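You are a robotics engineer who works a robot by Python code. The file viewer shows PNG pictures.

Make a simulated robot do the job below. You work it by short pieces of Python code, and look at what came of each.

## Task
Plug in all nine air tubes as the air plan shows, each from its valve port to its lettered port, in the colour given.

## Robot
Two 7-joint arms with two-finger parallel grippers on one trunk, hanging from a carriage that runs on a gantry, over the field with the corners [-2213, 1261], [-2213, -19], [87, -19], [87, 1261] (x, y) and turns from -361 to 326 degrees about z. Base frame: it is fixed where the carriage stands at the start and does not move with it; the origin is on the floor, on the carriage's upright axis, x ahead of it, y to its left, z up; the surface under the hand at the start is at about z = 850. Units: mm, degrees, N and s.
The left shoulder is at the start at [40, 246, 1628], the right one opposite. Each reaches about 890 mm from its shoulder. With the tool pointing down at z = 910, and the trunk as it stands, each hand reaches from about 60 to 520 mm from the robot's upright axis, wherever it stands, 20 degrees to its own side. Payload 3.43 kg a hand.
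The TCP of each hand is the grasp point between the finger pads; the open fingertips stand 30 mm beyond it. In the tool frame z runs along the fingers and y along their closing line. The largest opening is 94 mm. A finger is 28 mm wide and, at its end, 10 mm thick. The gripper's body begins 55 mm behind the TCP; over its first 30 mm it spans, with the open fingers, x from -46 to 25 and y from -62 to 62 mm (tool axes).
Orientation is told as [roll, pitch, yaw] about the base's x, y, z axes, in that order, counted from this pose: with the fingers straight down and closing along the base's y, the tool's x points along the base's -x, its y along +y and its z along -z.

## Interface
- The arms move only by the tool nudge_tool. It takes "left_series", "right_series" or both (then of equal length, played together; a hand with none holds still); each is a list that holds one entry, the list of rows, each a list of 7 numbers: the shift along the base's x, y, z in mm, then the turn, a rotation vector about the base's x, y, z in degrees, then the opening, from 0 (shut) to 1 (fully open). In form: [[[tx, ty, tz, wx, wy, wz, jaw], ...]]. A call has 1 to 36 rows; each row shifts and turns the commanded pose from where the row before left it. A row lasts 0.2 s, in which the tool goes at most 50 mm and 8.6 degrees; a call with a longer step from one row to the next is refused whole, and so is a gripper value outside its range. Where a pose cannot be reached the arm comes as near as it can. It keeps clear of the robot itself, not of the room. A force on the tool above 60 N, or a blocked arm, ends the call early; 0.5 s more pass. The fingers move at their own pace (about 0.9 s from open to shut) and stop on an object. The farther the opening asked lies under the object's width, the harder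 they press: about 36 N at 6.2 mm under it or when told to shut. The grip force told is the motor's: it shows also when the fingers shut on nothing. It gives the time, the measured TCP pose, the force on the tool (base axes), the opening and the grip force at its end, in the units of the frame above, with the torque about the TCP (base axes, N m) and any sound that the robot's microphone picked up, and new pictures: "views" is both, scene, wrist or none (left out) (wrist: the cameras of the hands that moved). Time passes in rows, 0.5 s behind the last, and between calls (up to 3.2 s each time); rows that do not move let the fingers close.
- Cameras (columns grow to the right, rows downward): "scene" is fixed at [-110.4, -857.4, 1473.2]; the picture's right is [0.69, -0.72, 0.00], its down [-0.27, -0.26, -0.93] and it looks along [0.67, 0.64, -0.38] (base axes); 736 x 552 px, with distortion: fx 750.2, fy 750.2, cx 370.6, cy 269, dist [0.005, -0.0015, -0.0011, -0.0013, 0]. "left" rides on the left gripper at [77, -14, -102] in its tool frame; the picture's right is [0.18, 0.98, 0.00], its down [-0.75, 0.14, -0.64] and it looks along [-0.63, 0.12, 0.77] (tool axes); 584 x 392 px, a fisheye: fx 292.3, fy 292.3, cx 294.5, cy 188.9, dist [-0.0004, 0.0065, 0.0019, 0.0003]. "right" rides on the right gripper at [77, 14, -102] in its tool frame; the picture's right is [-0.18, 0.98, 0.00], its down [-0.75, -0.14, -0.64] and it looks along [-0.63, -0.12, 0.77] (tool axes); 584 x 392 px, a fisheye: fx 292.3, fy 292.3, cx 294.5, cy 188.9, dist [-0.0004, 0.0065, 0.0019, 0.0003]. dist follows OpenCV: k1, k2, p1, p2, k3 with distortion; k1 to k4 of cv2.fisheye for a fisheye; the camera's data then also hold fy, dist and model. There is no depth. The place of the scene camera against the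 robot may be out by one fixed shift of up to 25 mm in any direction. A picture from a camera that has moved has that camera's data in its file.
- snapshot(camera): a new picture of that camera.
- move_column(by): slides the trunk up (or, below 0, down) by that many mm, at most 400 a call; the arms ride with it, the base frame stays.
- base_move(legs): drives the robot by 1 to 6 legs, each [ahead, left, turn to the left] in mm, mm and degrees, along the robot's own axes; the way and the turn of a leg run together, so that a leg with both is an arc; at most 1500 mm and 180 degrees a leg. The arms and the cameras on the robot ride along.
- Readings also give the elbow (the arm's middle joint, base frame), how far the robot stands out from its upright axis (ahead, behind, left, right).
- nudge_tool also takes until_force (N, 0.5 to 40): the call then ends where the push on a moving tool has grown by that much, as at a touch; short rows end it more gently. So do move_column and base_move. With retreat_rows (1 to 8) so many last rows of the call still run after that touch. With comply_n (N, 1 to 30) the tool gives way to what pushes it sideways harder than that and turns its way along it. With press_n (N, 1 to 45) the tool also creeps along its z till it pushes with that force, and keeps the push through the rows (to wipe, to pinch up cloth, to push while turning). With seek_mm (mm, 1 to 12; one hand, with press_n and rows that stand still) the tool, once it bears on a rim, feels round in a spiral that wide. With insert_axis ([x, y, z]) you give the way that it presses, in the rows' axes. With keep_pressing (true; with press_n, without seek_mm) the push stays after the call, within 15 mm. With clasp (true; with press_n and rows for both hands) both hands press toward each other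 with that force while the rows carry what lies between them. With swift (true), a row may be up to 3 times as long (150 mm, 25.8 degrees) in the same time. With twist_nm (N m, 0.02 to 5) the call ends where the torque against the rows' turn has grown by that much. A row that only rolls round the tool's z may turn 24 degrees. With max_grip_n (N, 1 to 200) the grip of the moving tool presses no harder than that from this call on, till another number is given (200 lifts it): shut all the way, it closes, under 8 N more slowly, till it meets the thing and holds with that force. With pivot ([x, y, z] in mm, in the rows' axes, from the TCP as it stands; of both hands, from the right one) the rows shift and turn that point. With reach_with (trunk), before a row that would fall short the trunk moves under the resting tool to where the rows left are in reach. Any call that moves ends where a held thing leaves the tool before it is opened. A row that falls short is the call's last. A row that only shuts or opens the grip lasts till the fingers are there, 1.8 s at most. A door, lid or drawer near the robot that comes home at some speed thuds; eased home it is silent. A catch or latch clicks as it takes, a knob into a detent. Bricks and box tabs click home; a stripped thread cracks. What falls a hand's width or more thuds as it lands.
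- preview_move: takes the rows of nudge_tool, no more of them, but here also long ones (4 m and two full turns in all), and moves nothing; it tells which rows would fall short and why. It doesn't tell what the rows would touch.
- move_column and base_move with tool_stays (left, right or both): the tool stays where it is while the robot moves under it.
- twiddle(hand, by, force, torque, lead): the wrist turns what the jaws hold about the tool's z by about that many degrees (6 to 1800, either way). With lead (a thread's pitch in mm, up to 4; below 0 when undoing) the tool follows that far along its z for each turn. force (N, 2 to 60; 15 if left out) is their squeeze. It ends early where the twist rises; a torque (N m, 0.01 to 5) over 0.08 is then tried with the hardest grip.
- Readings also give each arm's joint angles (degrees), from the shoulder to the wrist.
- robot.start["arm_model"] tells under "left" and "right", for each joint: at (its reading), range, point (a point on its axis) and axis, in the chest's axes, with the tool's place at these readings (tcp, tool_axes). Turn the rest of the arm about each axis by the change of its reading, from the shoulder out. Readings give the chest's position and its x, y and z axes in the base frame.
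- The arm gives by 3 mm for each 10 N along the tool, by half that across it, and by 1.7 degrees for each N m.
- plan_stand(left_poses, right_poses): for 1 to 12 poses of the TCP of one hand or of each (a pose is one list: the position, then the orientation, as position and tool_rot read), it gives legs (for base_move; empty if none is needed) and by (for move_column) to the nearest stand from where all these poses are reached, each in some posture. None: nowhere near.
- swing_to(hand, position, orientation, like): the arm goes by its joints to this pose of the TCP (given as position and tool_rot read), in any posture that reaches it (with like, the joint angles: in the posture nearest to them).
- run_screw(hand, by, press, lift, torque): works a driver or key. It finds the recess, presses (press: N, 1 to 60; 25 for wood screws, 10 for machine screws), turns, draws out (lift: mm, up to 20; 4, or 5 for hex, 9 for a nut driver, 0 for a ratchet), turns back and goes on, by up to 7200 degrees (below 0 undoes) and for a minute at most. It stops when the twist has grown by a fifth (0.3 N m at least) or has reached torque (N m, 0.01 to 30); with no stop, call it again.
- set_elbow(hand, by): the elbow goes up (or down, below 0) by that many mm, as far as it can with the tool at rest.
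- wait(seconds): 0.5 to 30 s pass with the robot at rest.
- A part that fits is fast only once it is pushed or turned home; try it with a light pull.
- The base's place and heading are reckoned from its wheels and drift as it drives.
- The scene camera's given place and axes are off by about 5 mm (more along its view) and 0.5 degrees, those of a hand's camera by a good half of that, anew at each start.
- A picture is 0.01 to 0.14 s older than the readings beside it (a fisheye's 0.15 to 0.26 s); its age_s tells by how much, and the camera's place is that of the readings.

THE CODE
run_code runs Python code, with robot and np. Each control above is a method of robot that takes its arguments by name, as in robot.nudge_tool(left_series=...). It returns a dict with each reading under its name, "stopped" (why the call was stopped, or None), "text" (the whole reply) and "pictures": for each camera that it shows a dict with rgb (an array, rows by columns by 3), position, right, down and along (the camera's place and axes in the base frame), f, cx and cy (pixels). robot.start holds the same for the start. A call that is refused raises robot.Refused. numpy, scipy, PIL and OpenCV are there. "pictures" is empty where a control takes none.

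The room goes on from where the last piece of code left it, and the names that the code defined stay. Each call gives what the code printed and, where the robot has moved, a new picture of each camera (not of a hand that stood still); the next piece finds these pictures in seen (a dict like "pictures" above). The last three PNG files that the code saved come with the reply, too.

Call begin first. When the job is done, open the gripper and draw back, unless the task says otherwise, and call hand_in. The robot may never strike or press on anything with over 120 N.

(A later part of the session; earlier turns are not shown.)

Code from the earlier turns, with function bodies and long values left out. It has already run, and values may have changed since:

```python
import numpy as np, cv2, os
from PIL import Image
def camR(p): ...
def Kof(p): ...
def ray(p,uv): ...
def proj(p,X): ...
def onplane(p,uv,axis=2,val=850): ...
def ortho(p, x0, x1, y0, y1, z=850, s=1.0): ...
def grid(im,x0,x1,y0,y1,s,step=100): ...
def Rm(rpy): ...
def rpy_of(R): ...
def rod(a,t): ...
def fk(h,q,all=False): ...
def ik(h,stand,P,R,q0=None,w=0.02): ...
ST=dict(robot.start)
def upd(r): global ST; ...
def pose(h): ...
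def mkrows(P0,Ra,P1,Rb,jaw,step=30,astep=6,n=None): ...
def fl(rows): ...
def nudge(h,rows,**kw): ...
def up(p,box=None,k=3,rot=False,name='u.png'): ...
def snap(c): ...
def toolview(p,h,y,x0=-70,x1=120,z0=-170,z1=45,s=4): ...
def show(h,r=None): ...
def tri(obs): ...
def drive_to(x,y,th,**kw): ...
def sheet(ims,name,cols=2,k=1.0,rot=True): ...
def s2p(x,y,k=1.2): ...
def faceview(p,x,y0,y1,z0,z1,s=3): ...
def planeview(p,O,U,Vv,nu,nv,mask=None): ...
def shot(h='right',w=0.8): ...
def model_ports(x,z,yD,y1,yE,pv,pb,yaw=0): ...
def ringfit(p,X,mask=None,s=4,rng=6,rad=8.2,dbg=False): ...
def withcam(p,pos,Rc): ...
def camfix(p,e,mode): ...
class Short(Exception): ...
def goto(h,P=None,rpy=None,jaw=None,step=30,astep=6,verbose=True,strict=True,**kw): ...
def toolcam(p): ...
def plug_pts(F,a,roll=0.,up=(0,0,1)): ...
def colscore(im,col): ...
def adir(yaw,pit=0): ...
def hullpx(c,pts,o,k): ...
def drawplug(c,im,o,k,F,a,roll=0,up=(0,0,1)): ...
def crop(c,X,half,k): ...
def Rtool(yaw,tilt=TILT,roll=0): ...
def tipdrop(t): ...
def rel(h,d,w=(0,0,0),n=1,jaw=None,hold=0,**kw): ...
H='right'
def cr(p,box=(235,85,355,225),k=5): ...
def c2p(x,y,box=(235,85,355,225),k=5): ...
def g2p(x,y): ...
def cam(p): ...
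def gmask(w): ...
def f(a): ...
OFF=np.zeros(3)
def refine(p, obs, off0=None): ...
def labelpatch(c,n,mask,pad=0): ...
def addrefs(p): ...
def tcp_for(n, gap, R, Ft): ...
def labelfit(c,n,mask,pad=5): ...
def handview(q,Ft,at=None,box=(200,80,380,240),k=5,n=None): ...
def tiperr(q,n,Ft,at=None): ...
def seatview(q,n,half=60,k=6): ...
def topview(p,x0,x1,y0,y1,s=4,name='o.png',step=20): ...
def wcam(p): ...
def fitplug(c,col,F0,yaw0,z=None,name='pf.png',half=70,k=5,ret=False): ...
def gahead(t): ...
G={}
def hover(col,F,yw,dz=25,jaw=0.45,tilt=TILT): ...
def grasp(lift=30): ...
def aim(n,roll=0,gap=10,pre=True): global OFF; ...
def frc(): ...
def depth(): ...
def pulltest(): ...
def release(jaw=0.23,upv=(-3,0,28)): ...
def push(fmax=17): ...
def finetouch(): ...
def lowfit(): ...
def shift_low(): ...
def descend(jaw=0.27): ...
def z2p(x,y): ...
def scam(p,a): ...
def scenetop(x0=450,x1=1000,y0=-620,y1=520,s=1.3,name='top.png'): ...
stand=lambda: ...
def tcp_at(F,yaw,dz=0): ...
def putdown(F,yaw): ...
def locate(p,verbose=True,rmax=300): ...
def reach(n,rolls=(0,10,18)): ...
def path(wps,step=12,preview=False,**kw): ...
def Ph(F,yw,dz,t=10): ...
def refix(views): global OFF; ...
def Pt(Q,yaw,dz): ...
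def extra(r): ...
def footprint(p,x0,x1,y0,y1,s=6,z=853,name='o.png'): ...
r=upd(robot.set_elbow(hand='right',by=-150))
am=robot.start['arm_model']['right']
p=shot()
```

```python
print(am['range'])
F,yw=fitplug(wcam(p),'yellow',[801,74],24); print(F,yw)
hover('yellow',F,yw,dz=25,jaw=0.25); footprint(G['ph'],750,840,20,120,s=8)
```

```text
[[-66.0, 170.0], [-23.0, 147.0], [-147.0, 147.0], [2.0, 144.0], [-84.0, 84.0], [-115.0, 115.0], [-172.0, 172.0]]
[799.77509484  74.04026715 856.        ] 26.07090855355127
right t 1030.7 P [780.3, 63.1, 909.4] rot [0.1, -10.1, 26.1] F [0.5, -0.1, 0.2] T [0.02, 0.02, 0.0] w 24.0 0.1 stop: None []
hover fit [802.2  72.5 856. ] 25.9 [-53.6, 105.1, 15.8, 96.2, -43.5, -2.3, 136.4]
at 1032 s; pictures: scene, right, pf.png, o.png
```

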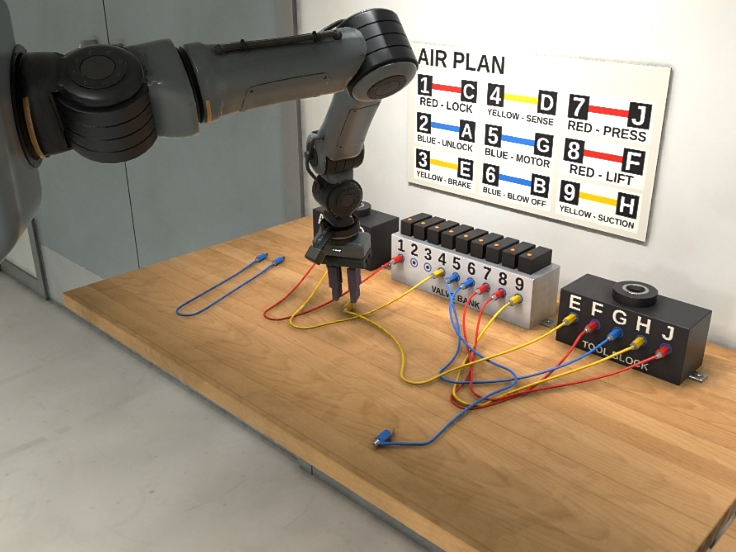

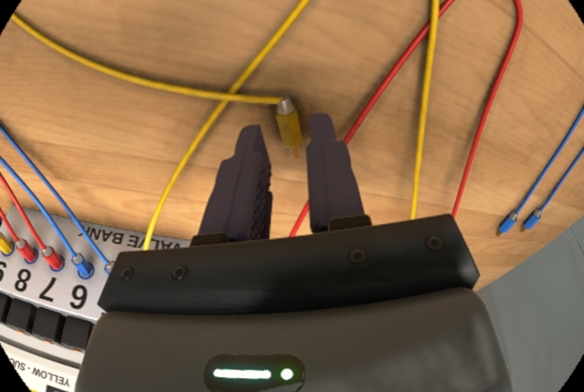

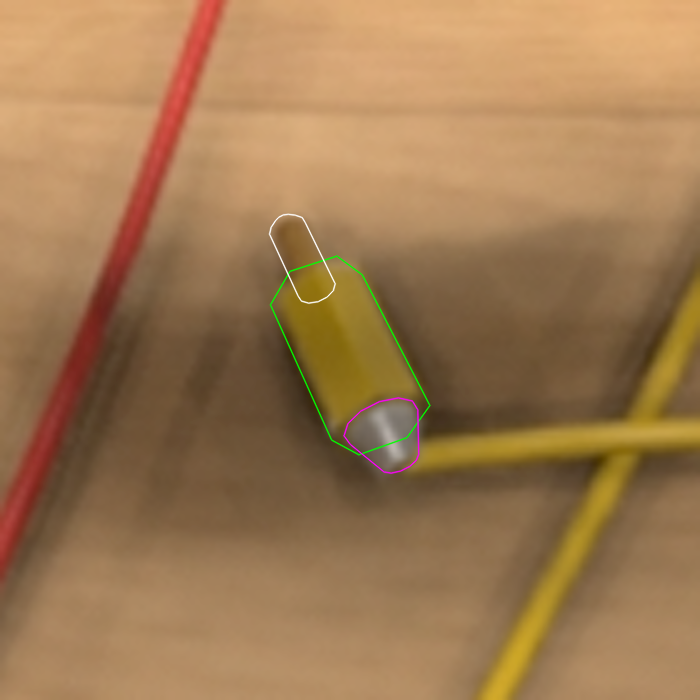

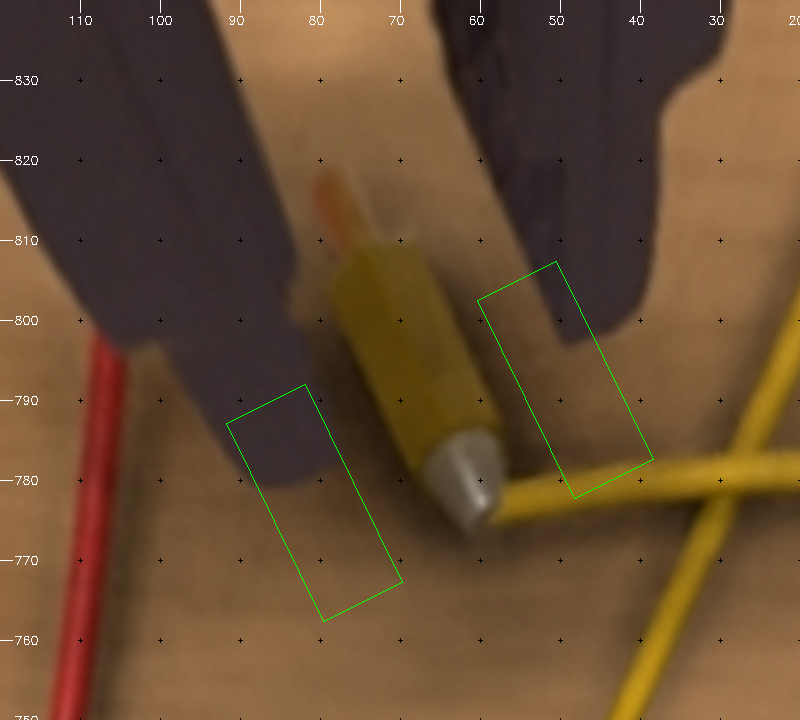

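```python
goto(H,np.array([760,40,1040.]),Rtool(10,30),step=20); print(ST['right_joint angles'])
print(stand())
for P,R in [([760,40,1040.],Rtool(10,30)),([780,63,885.],Rtool(26,10)),([933,11,930.],Rtool(0,10)),([933,46,930.],Rtool(0,10))]:
    q_,e_=ik('right',stand(),P,R); print(np.round(q_),round(e_,1))
print(G['pg']['q'])
```

```text
right t 1033.4 P [759.0, 38.6, 1038.7] rot [-0.1, -30.3, 10.0] F [-0.2, 0.0, 0.2] T [0.02, -0.01, 0.0] w 24.0 0.0 stop: None []
[-43.8, 74.4, 44.2, 119.5, -79.5, -36.6, 148.0]
(81.5, 60.3, 55.4, 1324.4)
[   3.    7.   42.  124.    5. -101.   -1.] 0.0
[ 10.   6.  45.  95.  -1. -97. -15.] 0.0
[ 27.  29.  41.  62.   9. -91.  -2.] 0.0
[ 30.  28.  36.  61.  11. -90.   1.] 0.0
[-54.6, 98.4, 8.7, 73.6, -38.5, 9.5, 133.4]
at 1033 s; pictures: scene, right
```

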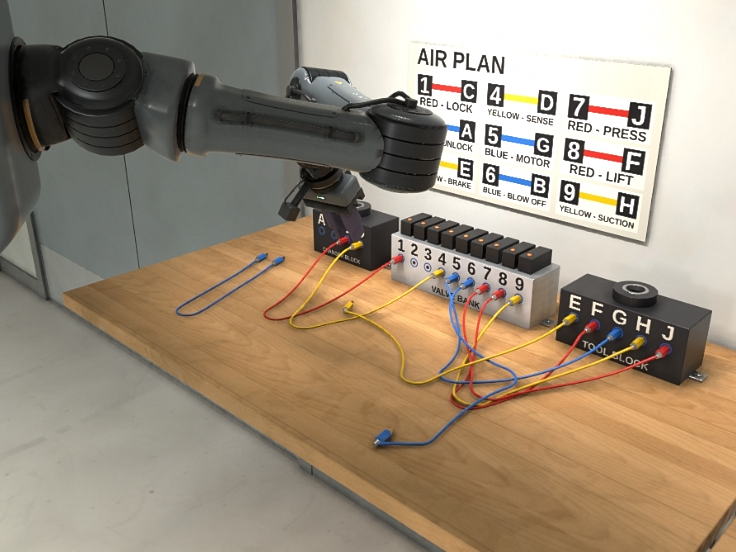

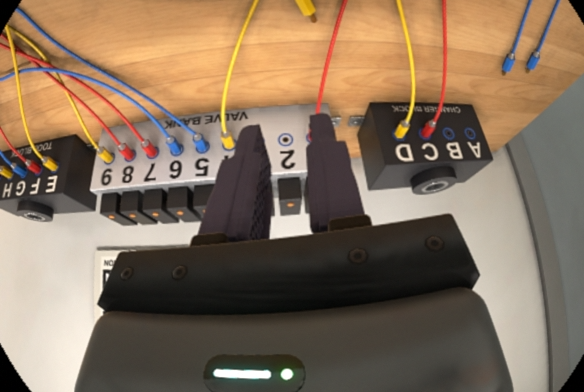

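```python
Pq,Rq=np.array([760,40,1040.]),Rtool(10,38)
qt,e_=ik('right',stand(),Pq,Rq); q0=np.array(ST['right_joint angles']); print(np.round(qt),e_)
x,y,th,z=stand(); Rz=rod([0,0,1],np.radians(th))
for s in np.linspace(0,1,9):
    p_,r_=fk('right',q0+(qt-q0)*s); Pw=Rz@p_+[x,y,z]; Rw=Rz@r_
    print(round(s,2),np.round(Pw),'z axis',np.round(Rw[:,2],2),'cam',np.round(Pw+Rw@[77,14,-102]))
```

```text
[ -1.   4.  42. 127.   7. -91.  -2.] 0.00962478198119507
0.0 [ 758.   40. 1038.] z axis [ 0.49  0.09 -0.87] cam [ 639.   34. 1088.]
0.12 [ 782.   60. 1058.] z axis [ 0.61  0.22 -0.76] cam [ 659.   38. 1087.]
0.25 [ 805.   67. 1083.] z axis [ 0.72  0.26 -0.64] cam [ 679.   41. 1089.]
0.38 [ 822.   59. 1104.] z axis [ 0.81  0.24 -0.54] cam [ 695.   39. 1094.]
0.5 [ 831.   43. 1115.] z axis [ 0.86  0.16 -0.49] cam [ 704.   32. 1097.]
0.62 [ 829.   25. 1112.] z axis [ 0.86  0.07 -0.5 ] cam [ 702.   23. 1095.]
0.75 [ 817.   14. 1095.] z axis [ 0.82  0.01 -0.57] cam [ 688.   19. 1090.]
0.88 [ 793.   17. 1069.] z axis [ 0.73  0.02 -0.68] cam [ 665.   21. 1081.]
1.0 [ 760.   40. 1040.] z axis [ 0.61  0.11 -0.79] cam [ 636.   32. 1073.]
at 1033 s; pictures: none, as the robot has not moved
```

```python
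print(np.abs(Rm([0,-38,10])-Rq).max())
r=upd(robot.swing_to(hand='right',position=[760.,40.,1040.],orientation=[0.,-38.,10.],like=[float(a) for a in qt])); show(H); print(ST['right_joint angles'],ST['right_elbow'],ST['chest position'])
```

```text
2.220446049250313e-16
right t 1037.4 P [759.5, 40.1, 1039.5] rot [0.0, -37.9, 10.0] F [0.2, -0.1, -0.3] T [0.03, 0.0, -0.01] w 24.0 0.1 stop: None []
[-6.9, 23.6, 21.0, 124.1, 66.8, -95.5, -32.5] [419.7, -134.0, 1018.0] [83.6, 60.5, 1323.2]
at 1037 s; pictures: scene, right
```

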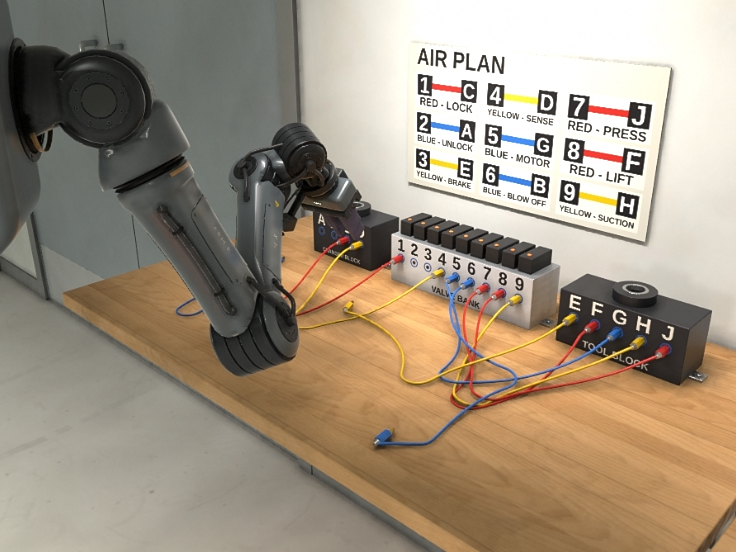

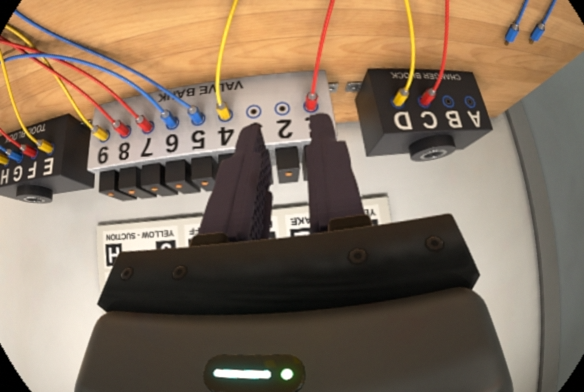

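```python
F,yw=np.array([801,73.3,856]),26.
wps=[(np.array([790,62,960.]),Rtool(20,20)),(Ph(F,yw,25),Rtool(yw,10))]
path(wps,preview=True)
path(wps,step=15); print(ST['right_joint angles'],ST['right_elbow'])
hover('yellow',F,yw,dz=25,jaw=0.25); footprint(G['ph'],750,840,20,120,s=8,z=858)
```

```text
every row is in reach
right t 1039.7 P [781.3, 65.7, 907.3] rot [0.1, -10.1, 26.0] F [0.3, 0.0, 0.1] T [0.01, 0.0, -0.05] w 24.0 0.0 stop: None []
[8.4, 17.2, 25.8, 92.8, 55.6, -103.8, -52.1] [443.3, -50.6, 1011.9]
right t 1040.4 P [782.3, 61.5, 907.1] rot [0.1, -10.1, 26.0] F [-0.2, 0.5, -0.5] T [0.02, 0.0, 0.0] w 24.0 0.0 stop: None []
hover fit [801.9  71.5 856. ] 25.1 [8.3, 17.1, 26.2, 92.9, 55.5, -103.6, -52.4]
at 1041 s; pictures: scene, right, o.png
```

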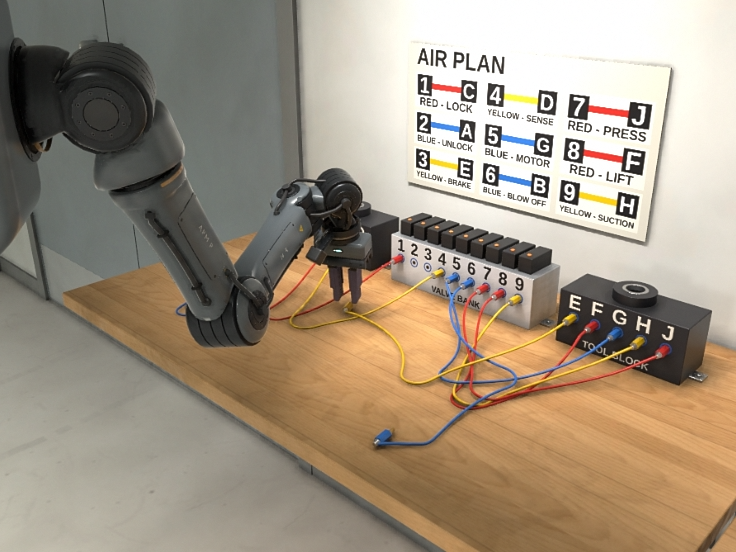

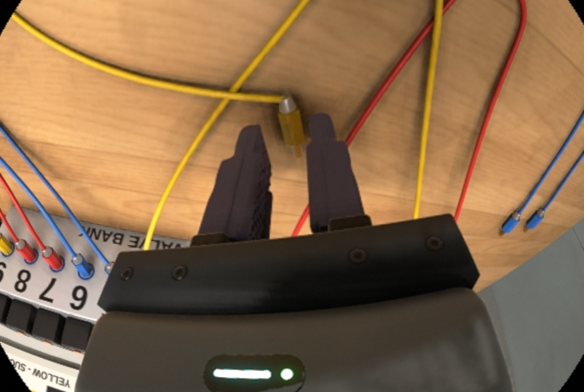

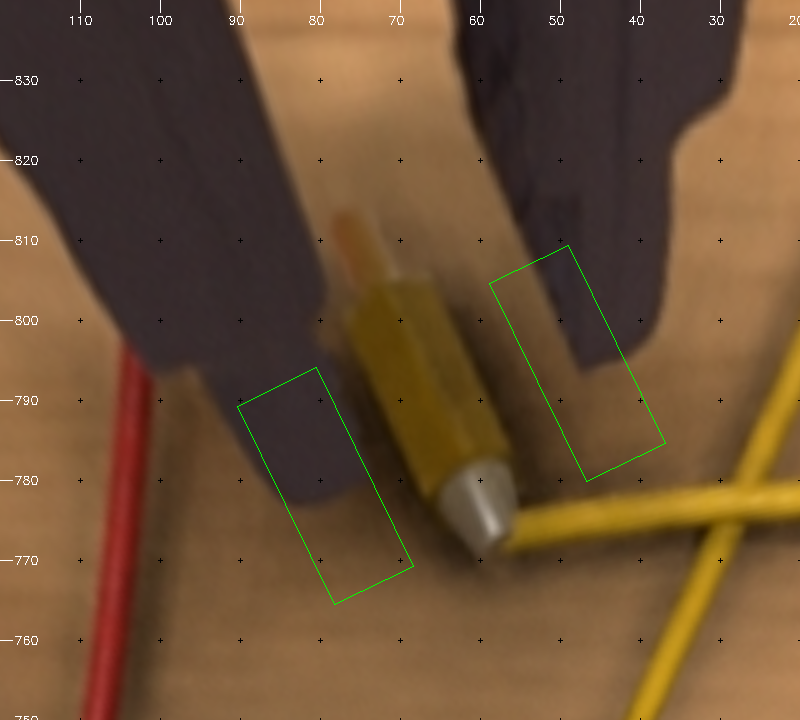

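```python
descend(jaw=0.25)
```

```text
mid fit [800.8  71.  856. ] 25.3 corr [-1.1  0.2  0. ]
table at 850.2 by picture 850.0 [0.2, 0.4, 0.3]
low fit rel [ 22.4   0.  -26. ] 1.0
at 1047 s; pictures: scene, right, c.png
```

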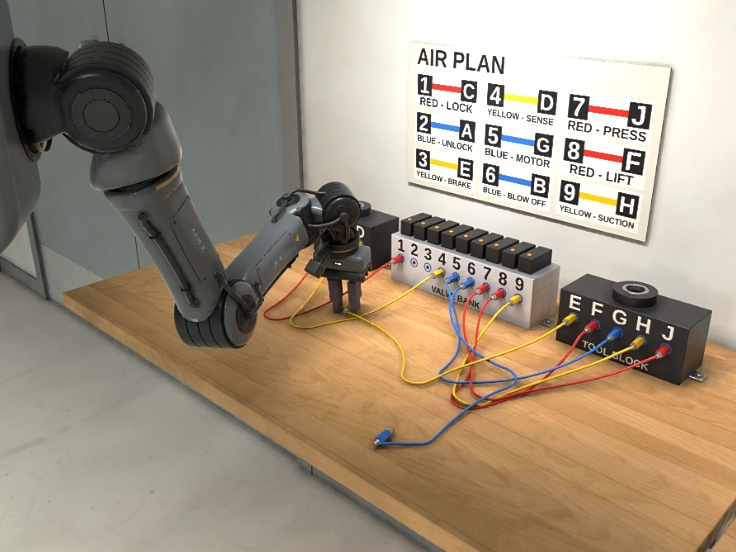

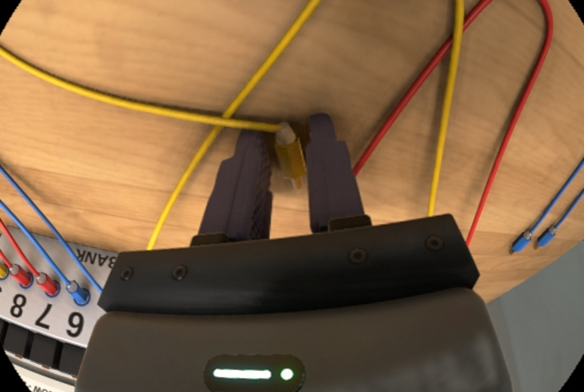

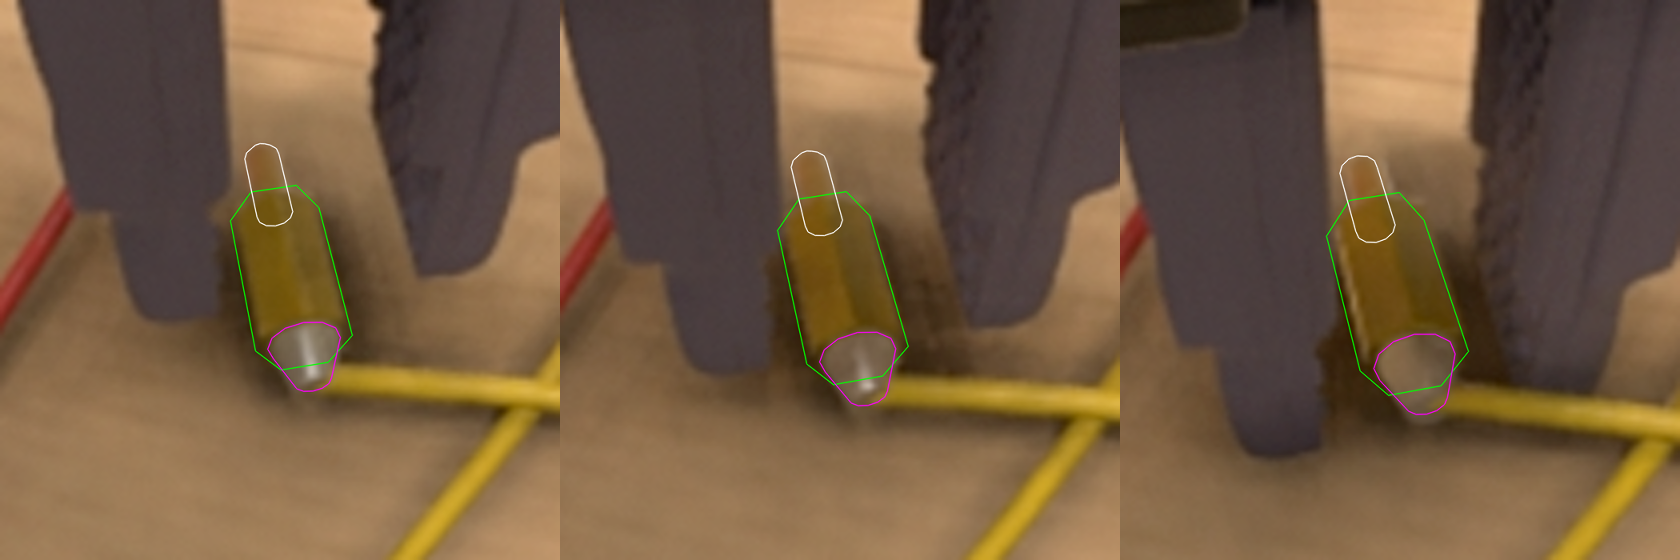

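```python
grasp(lift=20)
path([(np.array([815,55,935.]),Rtool(15,14)),(np.array([875,15,955.]),Rtool(0,11))],step=10)
aim('3'); print(ST['right_joint angles'])
```

```text
grip 10.8 35.7
right t 1048.9 P [779.7, 63.0, 903.0] rot [-0.1, -9.6, 25.1] F [-0.1, 0.4, 0.4] T [-0.02, -0.01, -0.02] w 10.8 35.4 stop: None []
right t 1052.8 P [875.1, 14.1, 954.9] rot [0.0, -11.1, 0.1] F [-0.7, 0.6, 0.4] T [-0.01, -0.02, -0.01] w 10.8 35.7 stop: None []
locate [-0.04  0.56 -0.76  0.13 -0.    0.16] LD:0.1 f1:0.2 o2:0.3 f7:0.4 L7:0.2 f8:0.6 L8:0.1 L9:0.2
 tip [-10.58  -0.16  -1.21] dw [-0.  -0.4 -0.2] [1.2, -0.4, 0.6]
 tip [-3.98  0.29  0.67] dw [-0.  -0.4 -0.2] [0.2, -1.1, -0.4]
 tip [-3.38 -0.39 -0.44] dw [-0.  -0.4 -0.2] [-0.1, 0.1, 0.4]
 tip [-4.18  0.33  0.39] dw [-0.  -0.4 -0.2] [0.4, -0.3, -0.5]
[29.7, 27.8, 33.3, 61.1, 50.1, -92.2, -36.7]
at 1061 s; pictures: scene, right, h.png
```

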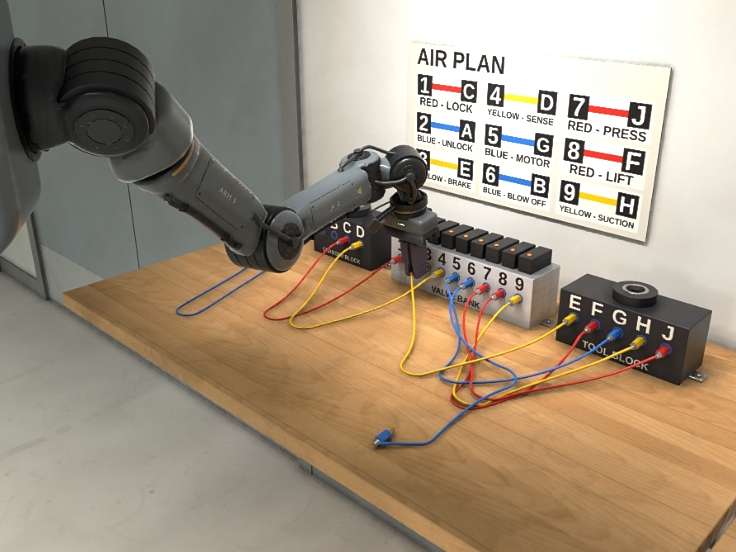

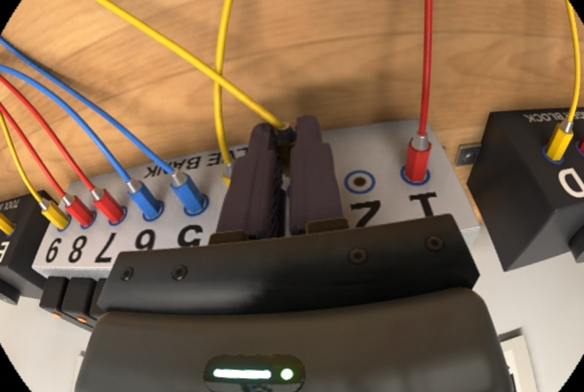

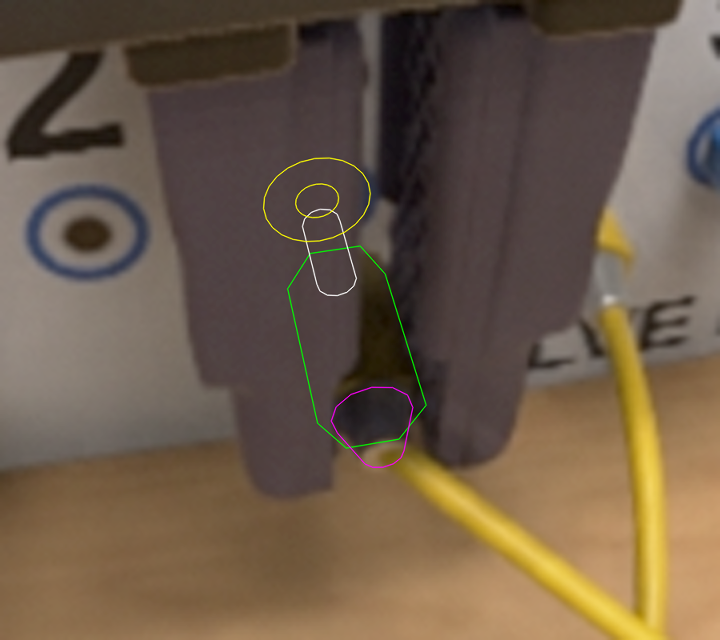

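```python
push(); pulltest(); release(jaw=0.21)
```

```text
1.0:[1.1, 0.1, 0.4] | 2.5:[0.3, 0.5, -1.4] | 4.0:[-2.8, -0.3, -0.7] | 5.5:[-4.8, -0.2, 1.3] | 7.0:[-3.2, 0.0, -1.6] | 8.5:[-3.8, 0.4, 0.2] | 10.0:[-7.2, -1.0, 2.0] | 11.5:[-8.7, -0.4, 3.1] | 13.0:[-10.2, -0.4, 2.4] | 14.5:[-8.2, -0.3, 1.2] | 16.0:[-9.5, -0.4, 1.9]['heard: snap'] | 17.5:[-11.5, -1.9, 3.3] | 19.0:[-15.0, -1.7, 6.1] | 20.5:[-20.9, -1.7, 7.3]
snap True depth [14.28  0.18 -1.61]
pull [ 4.9 -0.4 -3.6] depth [14.21  0.19 -1.48]
rest [ 1.3  0.  -2.6]
open force [-0.5  0.3 -0.9]
at 1086 s; pictures: scene, right, s.png
```

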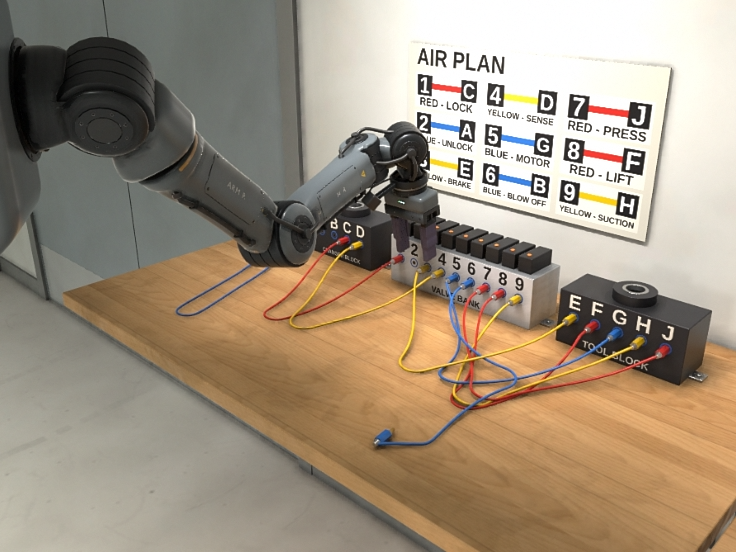

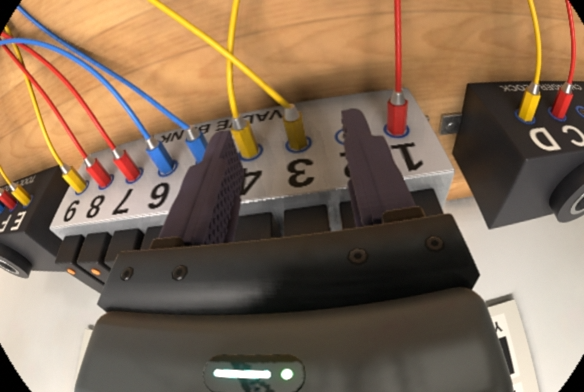

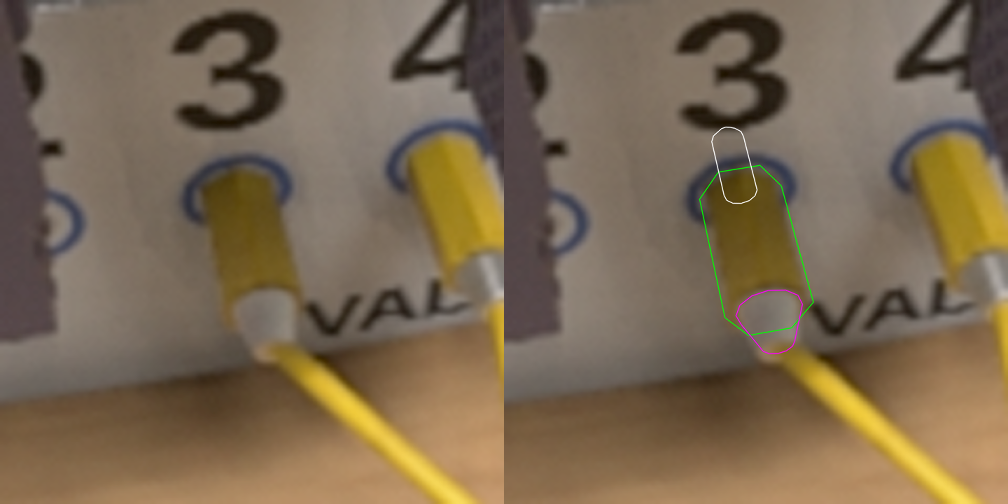

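```python
goto(H,np.array([850,40,1000.]),Rtool(0,24),jaw=1.0,step=15)
pl=robot.snapshot(camera='left')['pictures']['left']; Image.fromarray(pl['rgb']).save('l.png'); print(pl['position'],pl['along'])
for sy in (220,260):
  for P,R in [([841,339,885.],Rtool(18,10)),([827,383,885.],Rtool(18,10)),([933,46,930.],Rtool(0,10)),([933,316,930.],Rtool(0,10)),([933,276,930.],Rtool(0,10))]:
    q_,e_=ik('right',(84,sy,55.4,1323),P,R,np.array(ST['right_joint angles'])); print(sy,P,np.round(q_),round(e_,1))
```

```text
right t 1087.3 P [849.8, 39.5, 999.7] rot [0.1, -24.1, 0.1] F [0.0, 0.8, -0.8] T [0.0, 0.04, -0.01] w 93.7 0.1 stop: None []
[ 113.   568.  1098.8] [ 0.4546  0.872  -0.1813]
220 [841, 339, 885.0] [ 29.  14.  22.  67.  47. -88. -36.] 0.0
220 [827, 383, 885.0] [ 31.  12.  17.  65.  48. -87. -32.] 0.0
220 [933, 46, 930.0] [ 27.  34.  49.  57.  41. -89. -43.] 0.0
220 [933, 316, 930.0] [ 45.  23.  23.  44.  40. -83. -17.] 0.0
220 [933, 276, 930.0] [ 41.  25.  25.  49.  43. -85. -22.] 0.0
260 [841, 339, 885.0] [ 25.  15.  25.  71.  49. -90. -40.] 0.0
260 [827, 383, 885.0] [ 27.  13.  20.  70.  50. -90. -36.] 0.0
260 [933, 46, 930.0] [ 25.  36.  54.  56.  39. -89. -45.] 0.0
260 [933, 316, 930.0] [ 41.  25.  25.  49.  43. -85. -22.] 0.0
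260 [933, 276, 930.0] [ 37.  26.  29.  53.  44. -87. -27.] 0.0
at 1087 s; pictures: scene, right, l.png
```

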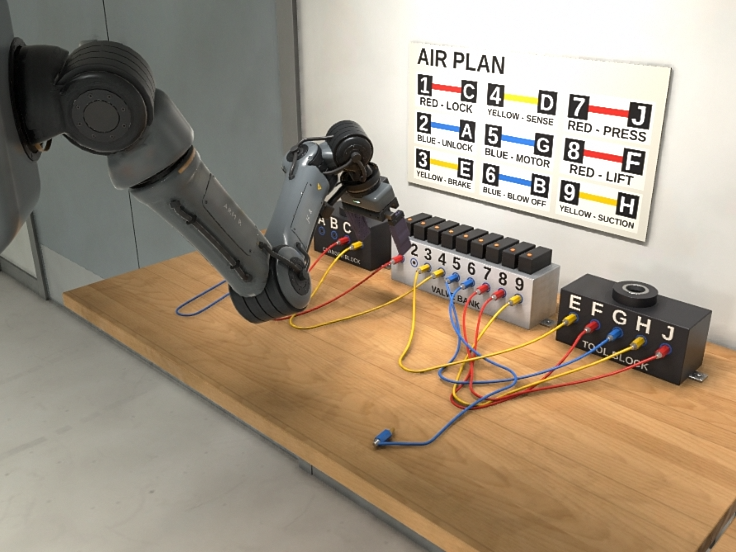

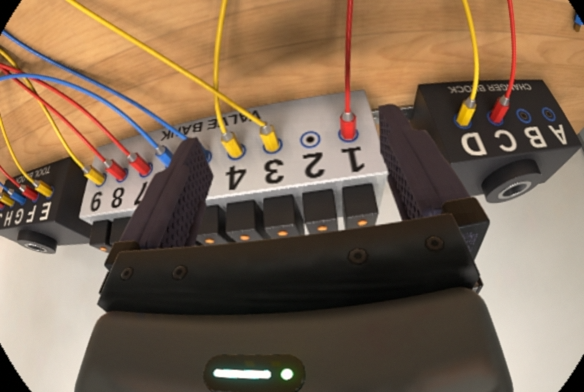

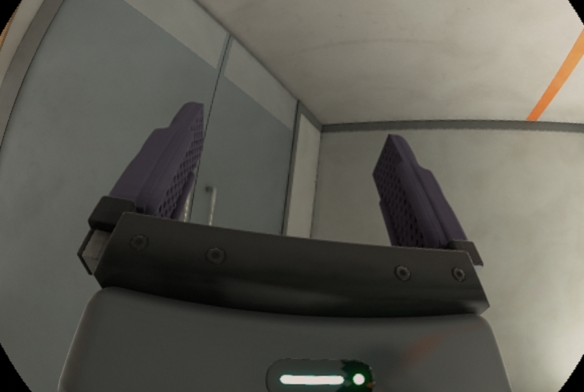

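```python
drive_to(82,240,55.4); show(H)
refix([([870,250,975],Rtool(0,16)),([880,300,965],Rtool(0,13))])
goto(H,np.array([825,350,940.])-OFF,Rtool(18,13),step=15); p=shot(); q=locate(p); topview(p,760,960,260,460,s=4)
```

```text
drive [78.0, 241.4, 55.3] [80.8, 239.0, 1322.6] None []
right t 1089.1 P [847.4, 220.6, 999.6] rot [0.2, -24.0, 0.1] F [0.2, -0.3, -1.6] T [0.0, 0.0, 0.0] w 93.7 0.1 stop: None []
right t 1090.2 P [870.5, 249.8, 975.3] rot [-0.2, -15.8, 0.1] F [-1.1, -0.5, 0.3] T [0.02, 0.04, 0.02] w 93.7 0.1 stop: None []
locate [ 0.34  0.28 -0.24  0.11  0.02 -0.16] oB:0.1 LB:0.1 fC:0.5 LC:0.1 fD:0.5 LD:0.4
right t 1092.1 P [880.0, 298.9, 965.8] rot [-0.1, -13.3, 0.1] F [-0.1, 0.4, 0.6] T [0.03, 0.0, -0.02] w 93.7 0.1 stop: None []
locate [ 1.05  1.5  -0.64  0.04 -0.    0.03] oA:0.0 LA:0.1 oB:0.1 LB:0.1 LC:0.0
mean [ 0.69  0.89 -0.44  0.07  0.01 -0.06]
OFF [ 0.55476703  0.44750834 -0.36969163] [29.5, 25.7, 14.7, 70.1, 57.9, -98.5, -26.4]
right t 1094.6 P [824.6, 349.9, 938.7] rot [0.3, -12.6, 17.6] F [0.0, -0.3, 0.4] T [-0.01, -0.01, 0.02] w 93.7 0.1 stop: None []
locate: too few []
at 1095 s; pictures: scene, right, left, o.png
```

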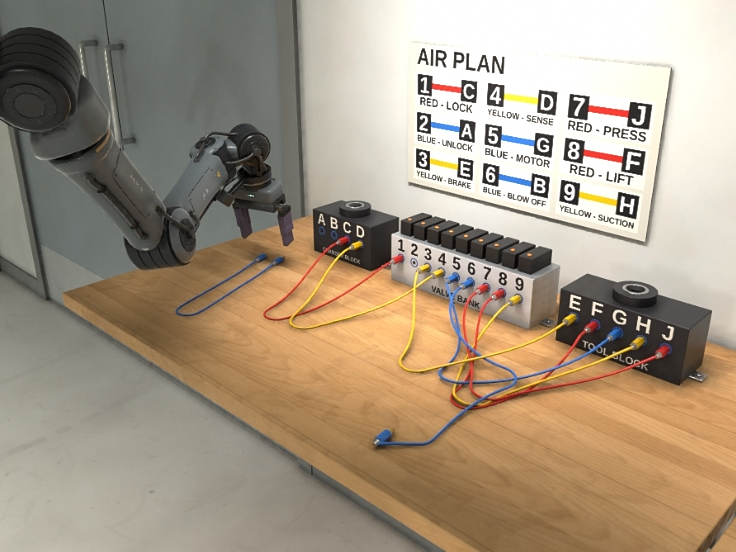

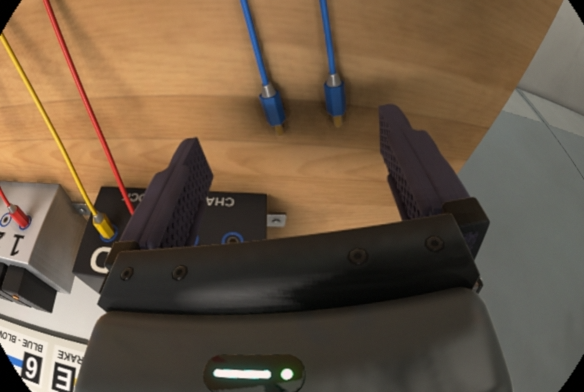

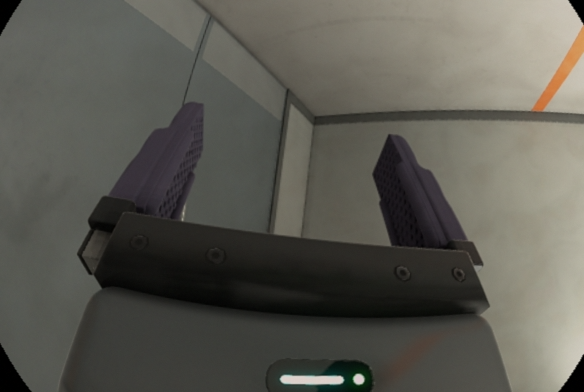

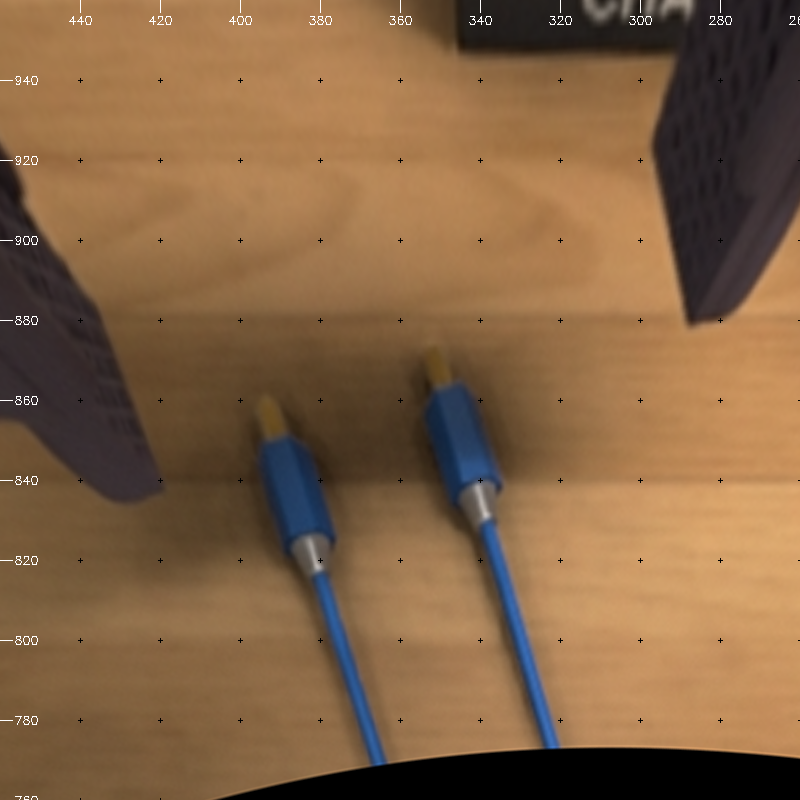

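```python
F,yw=fitplug(wcam(p),'blue',[861,349],18,name=None); print(F,yw)
hover('blue',F,yw,jaw=0.35); descend(jaw=0.26)
```

```text
[858.66494839 348.07654248 856.        ] 17.942347867074233
right t 1096.6 P [837.2, 339.0, 909.2] rot [-0.1, -10.0, 18.1] F [0.6, -0.1, -0.9] T [-0.01, 0.0, 0.0] w 32.1 0.0 stop: None []
hover fit [860.5 347.2 856. ] 19.0 [26.3, 16.8, 19.2, 72.0, 50.0, -94.2, -36.7]
mid fit [859.  348.6 856. ] 19.7 corr [-1.4  0.2  0. ]
locate: too few ['LD']
table at 849.6 by picture None [-0.4, 0.4, 0.5]
low fit rel [ 23.3  -1.3 -26. ] -2.0
at 1104 s; pictures: scene, right, c.png
```

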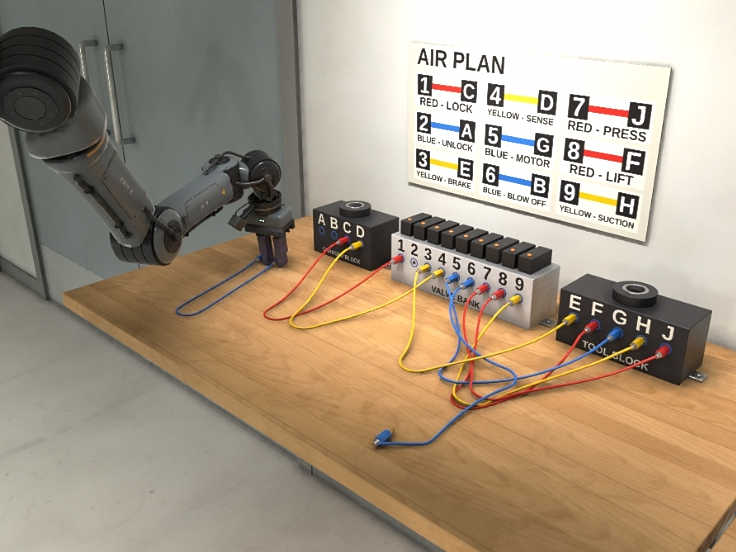

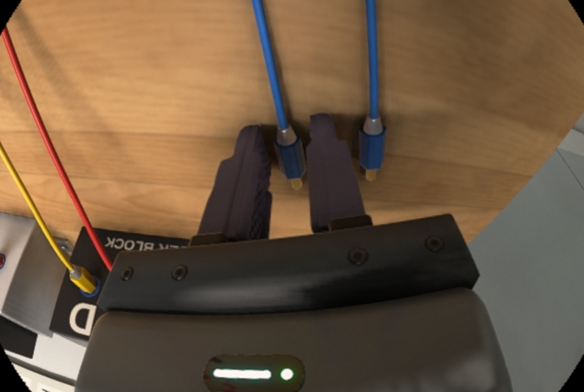

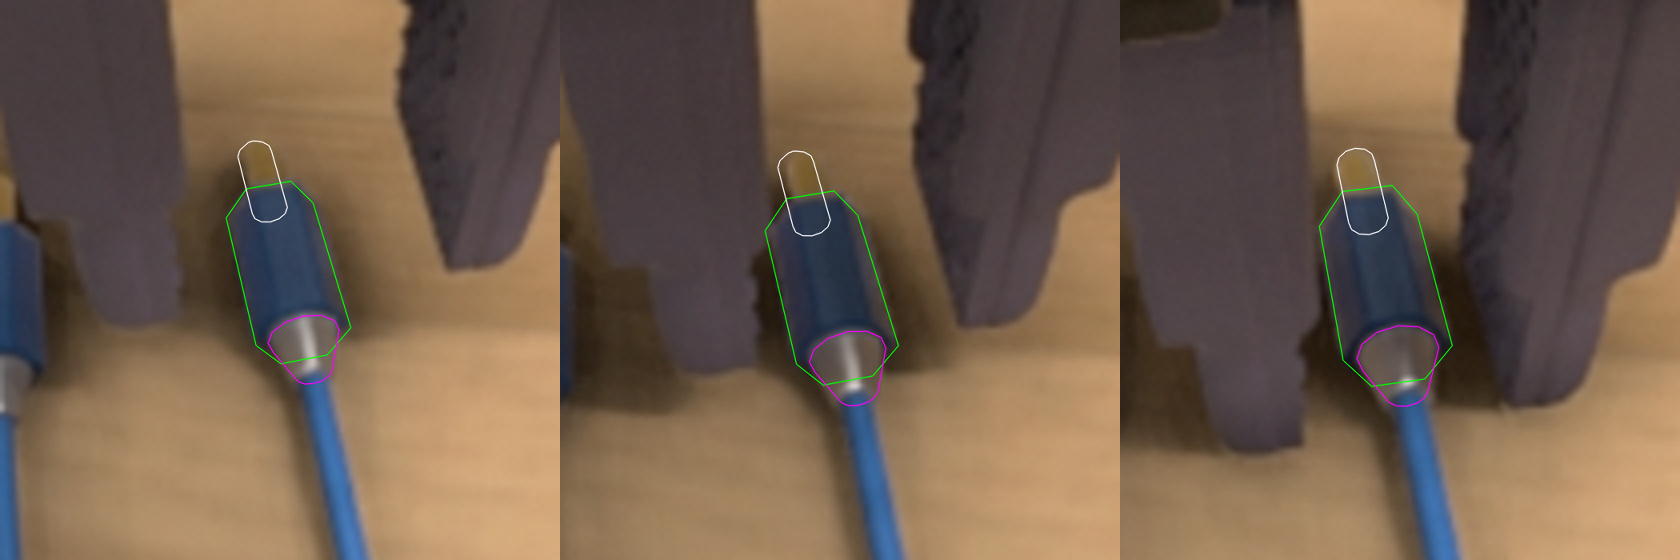

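```python
grasp(lift=25)
path([(np.array([840,320,980.]),Rtool(10,22)),(np.array([840,200,1010.]),Rtool(-8,27)),(np.array([850,60,990.]),Rtool(-8,22))],step=10)
print(ST['right_joint angles']); scenetop()
```

```text
grip 12.5 35.9
right t 1106.4 P [836.6, 341.1, 906.1] rot [-0.2, -10.0, 19.1] F [1.1, 0.2, -0.4] T [0.01, 0.02, -0.01] w 12.5 36.0 stop: None []
right t 1115.3 P [850.5, 60.2, 991.0] rot [0.5, -22.2, -8.3] F [-0.3, 0.0, -1.3] T [-0.05, -0.01, 0.01] w 12.5 35.5 stop: None []
[5.1, 27.2, 44.8, 93.6, 60.5, -100.4, -41.1]
at 1115 s; pictures: scene, right, h.png, top.png
```

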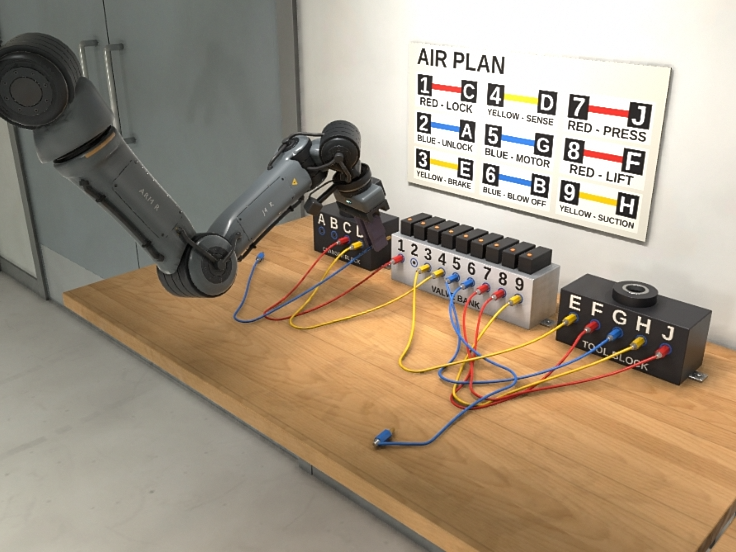

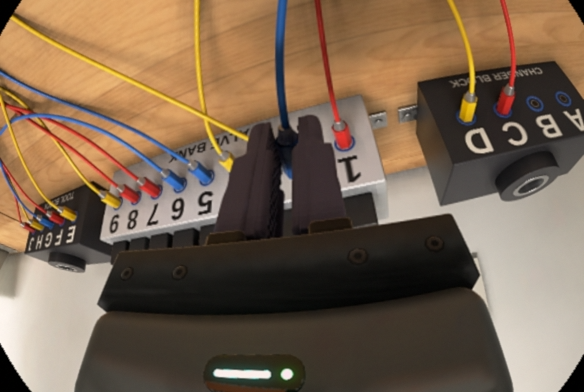

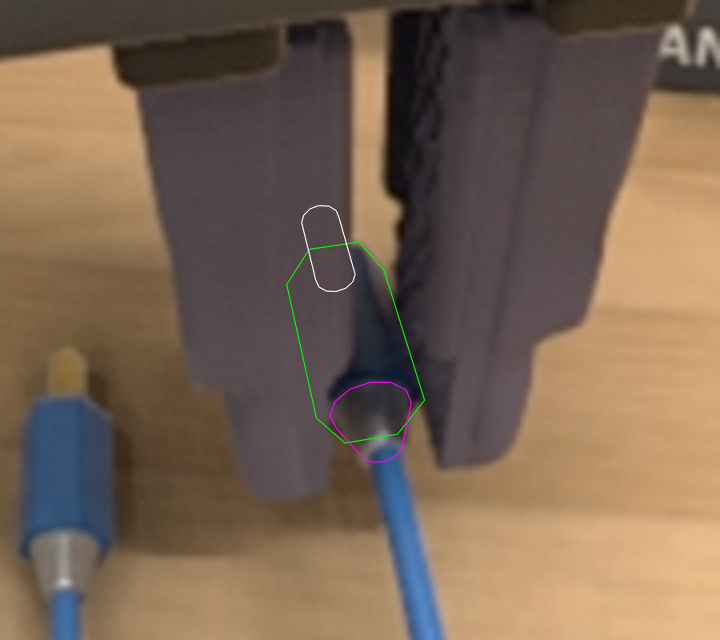

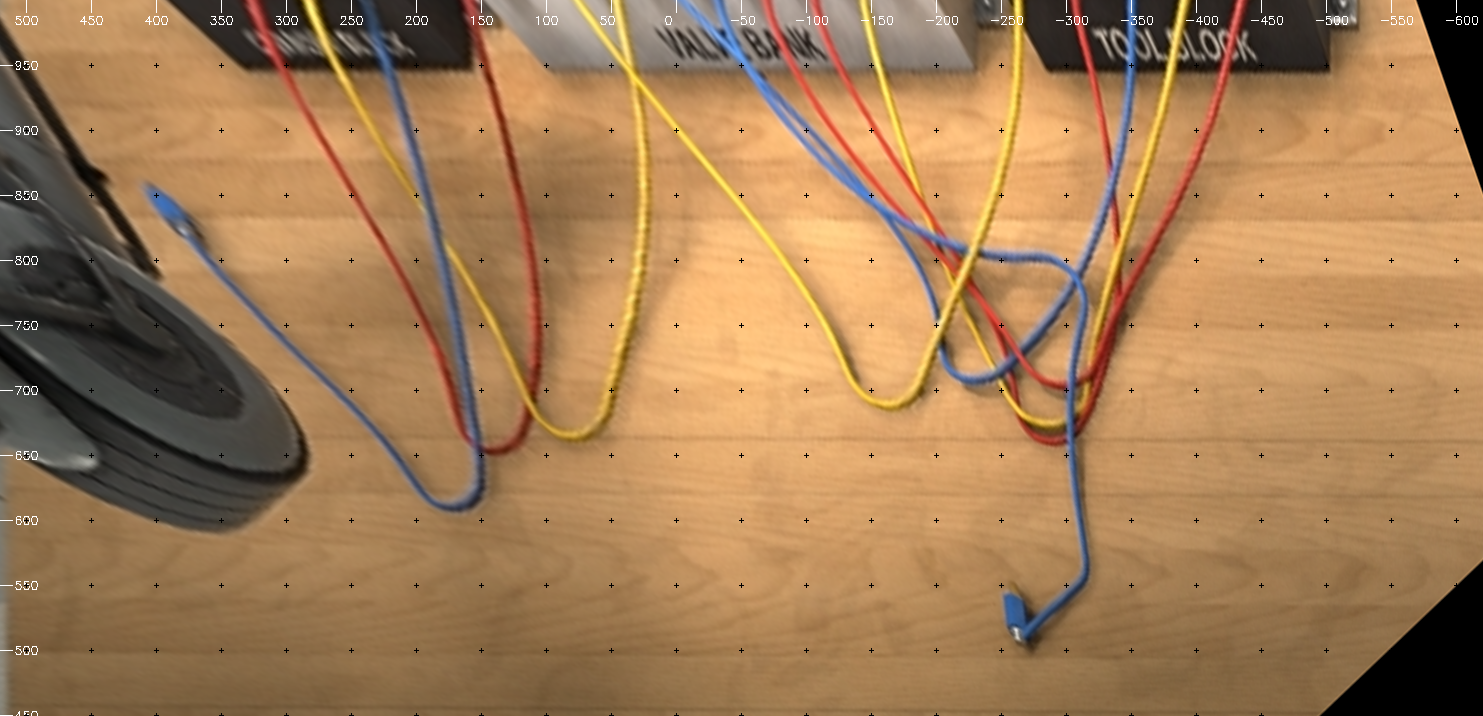

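```python
aim('2'); print(ST['right_joint angles'])
```

```text
locate [ 0.04 -0.85  0.43 -0.04  0.02  0.13] fC:0.5 LC:0.2 fD:0.5 LD:0.2 f1:0.4 f4:0.4 L6:0.2 f7:0.5 L7:0.0 L8:0.1
 tip [-9.85  0.65 -1.16] dw [ 0.   0.1 -0.3] [-0.2, -1.3, -0.1]
 tip [-3.7  -0.66  0.44] dw [ 0.   0.1 -0.3] [-0.8, 0.7, -0.4]
 tip [-3.75  0.87  0.29] dw [ 0.1  0.1 -0.3] [0.1, 0.6, -0.5]
 tip [-4.46 -0.01  0.21] dw [ 0.   0.1 -0.4] [-0.1, 0.2, 0.2]
[23.0, 32.9, 50.9, 62.0, 45.3, -91.6, -48.1]
at 1123 s; pictures: scene, right, h.png
```

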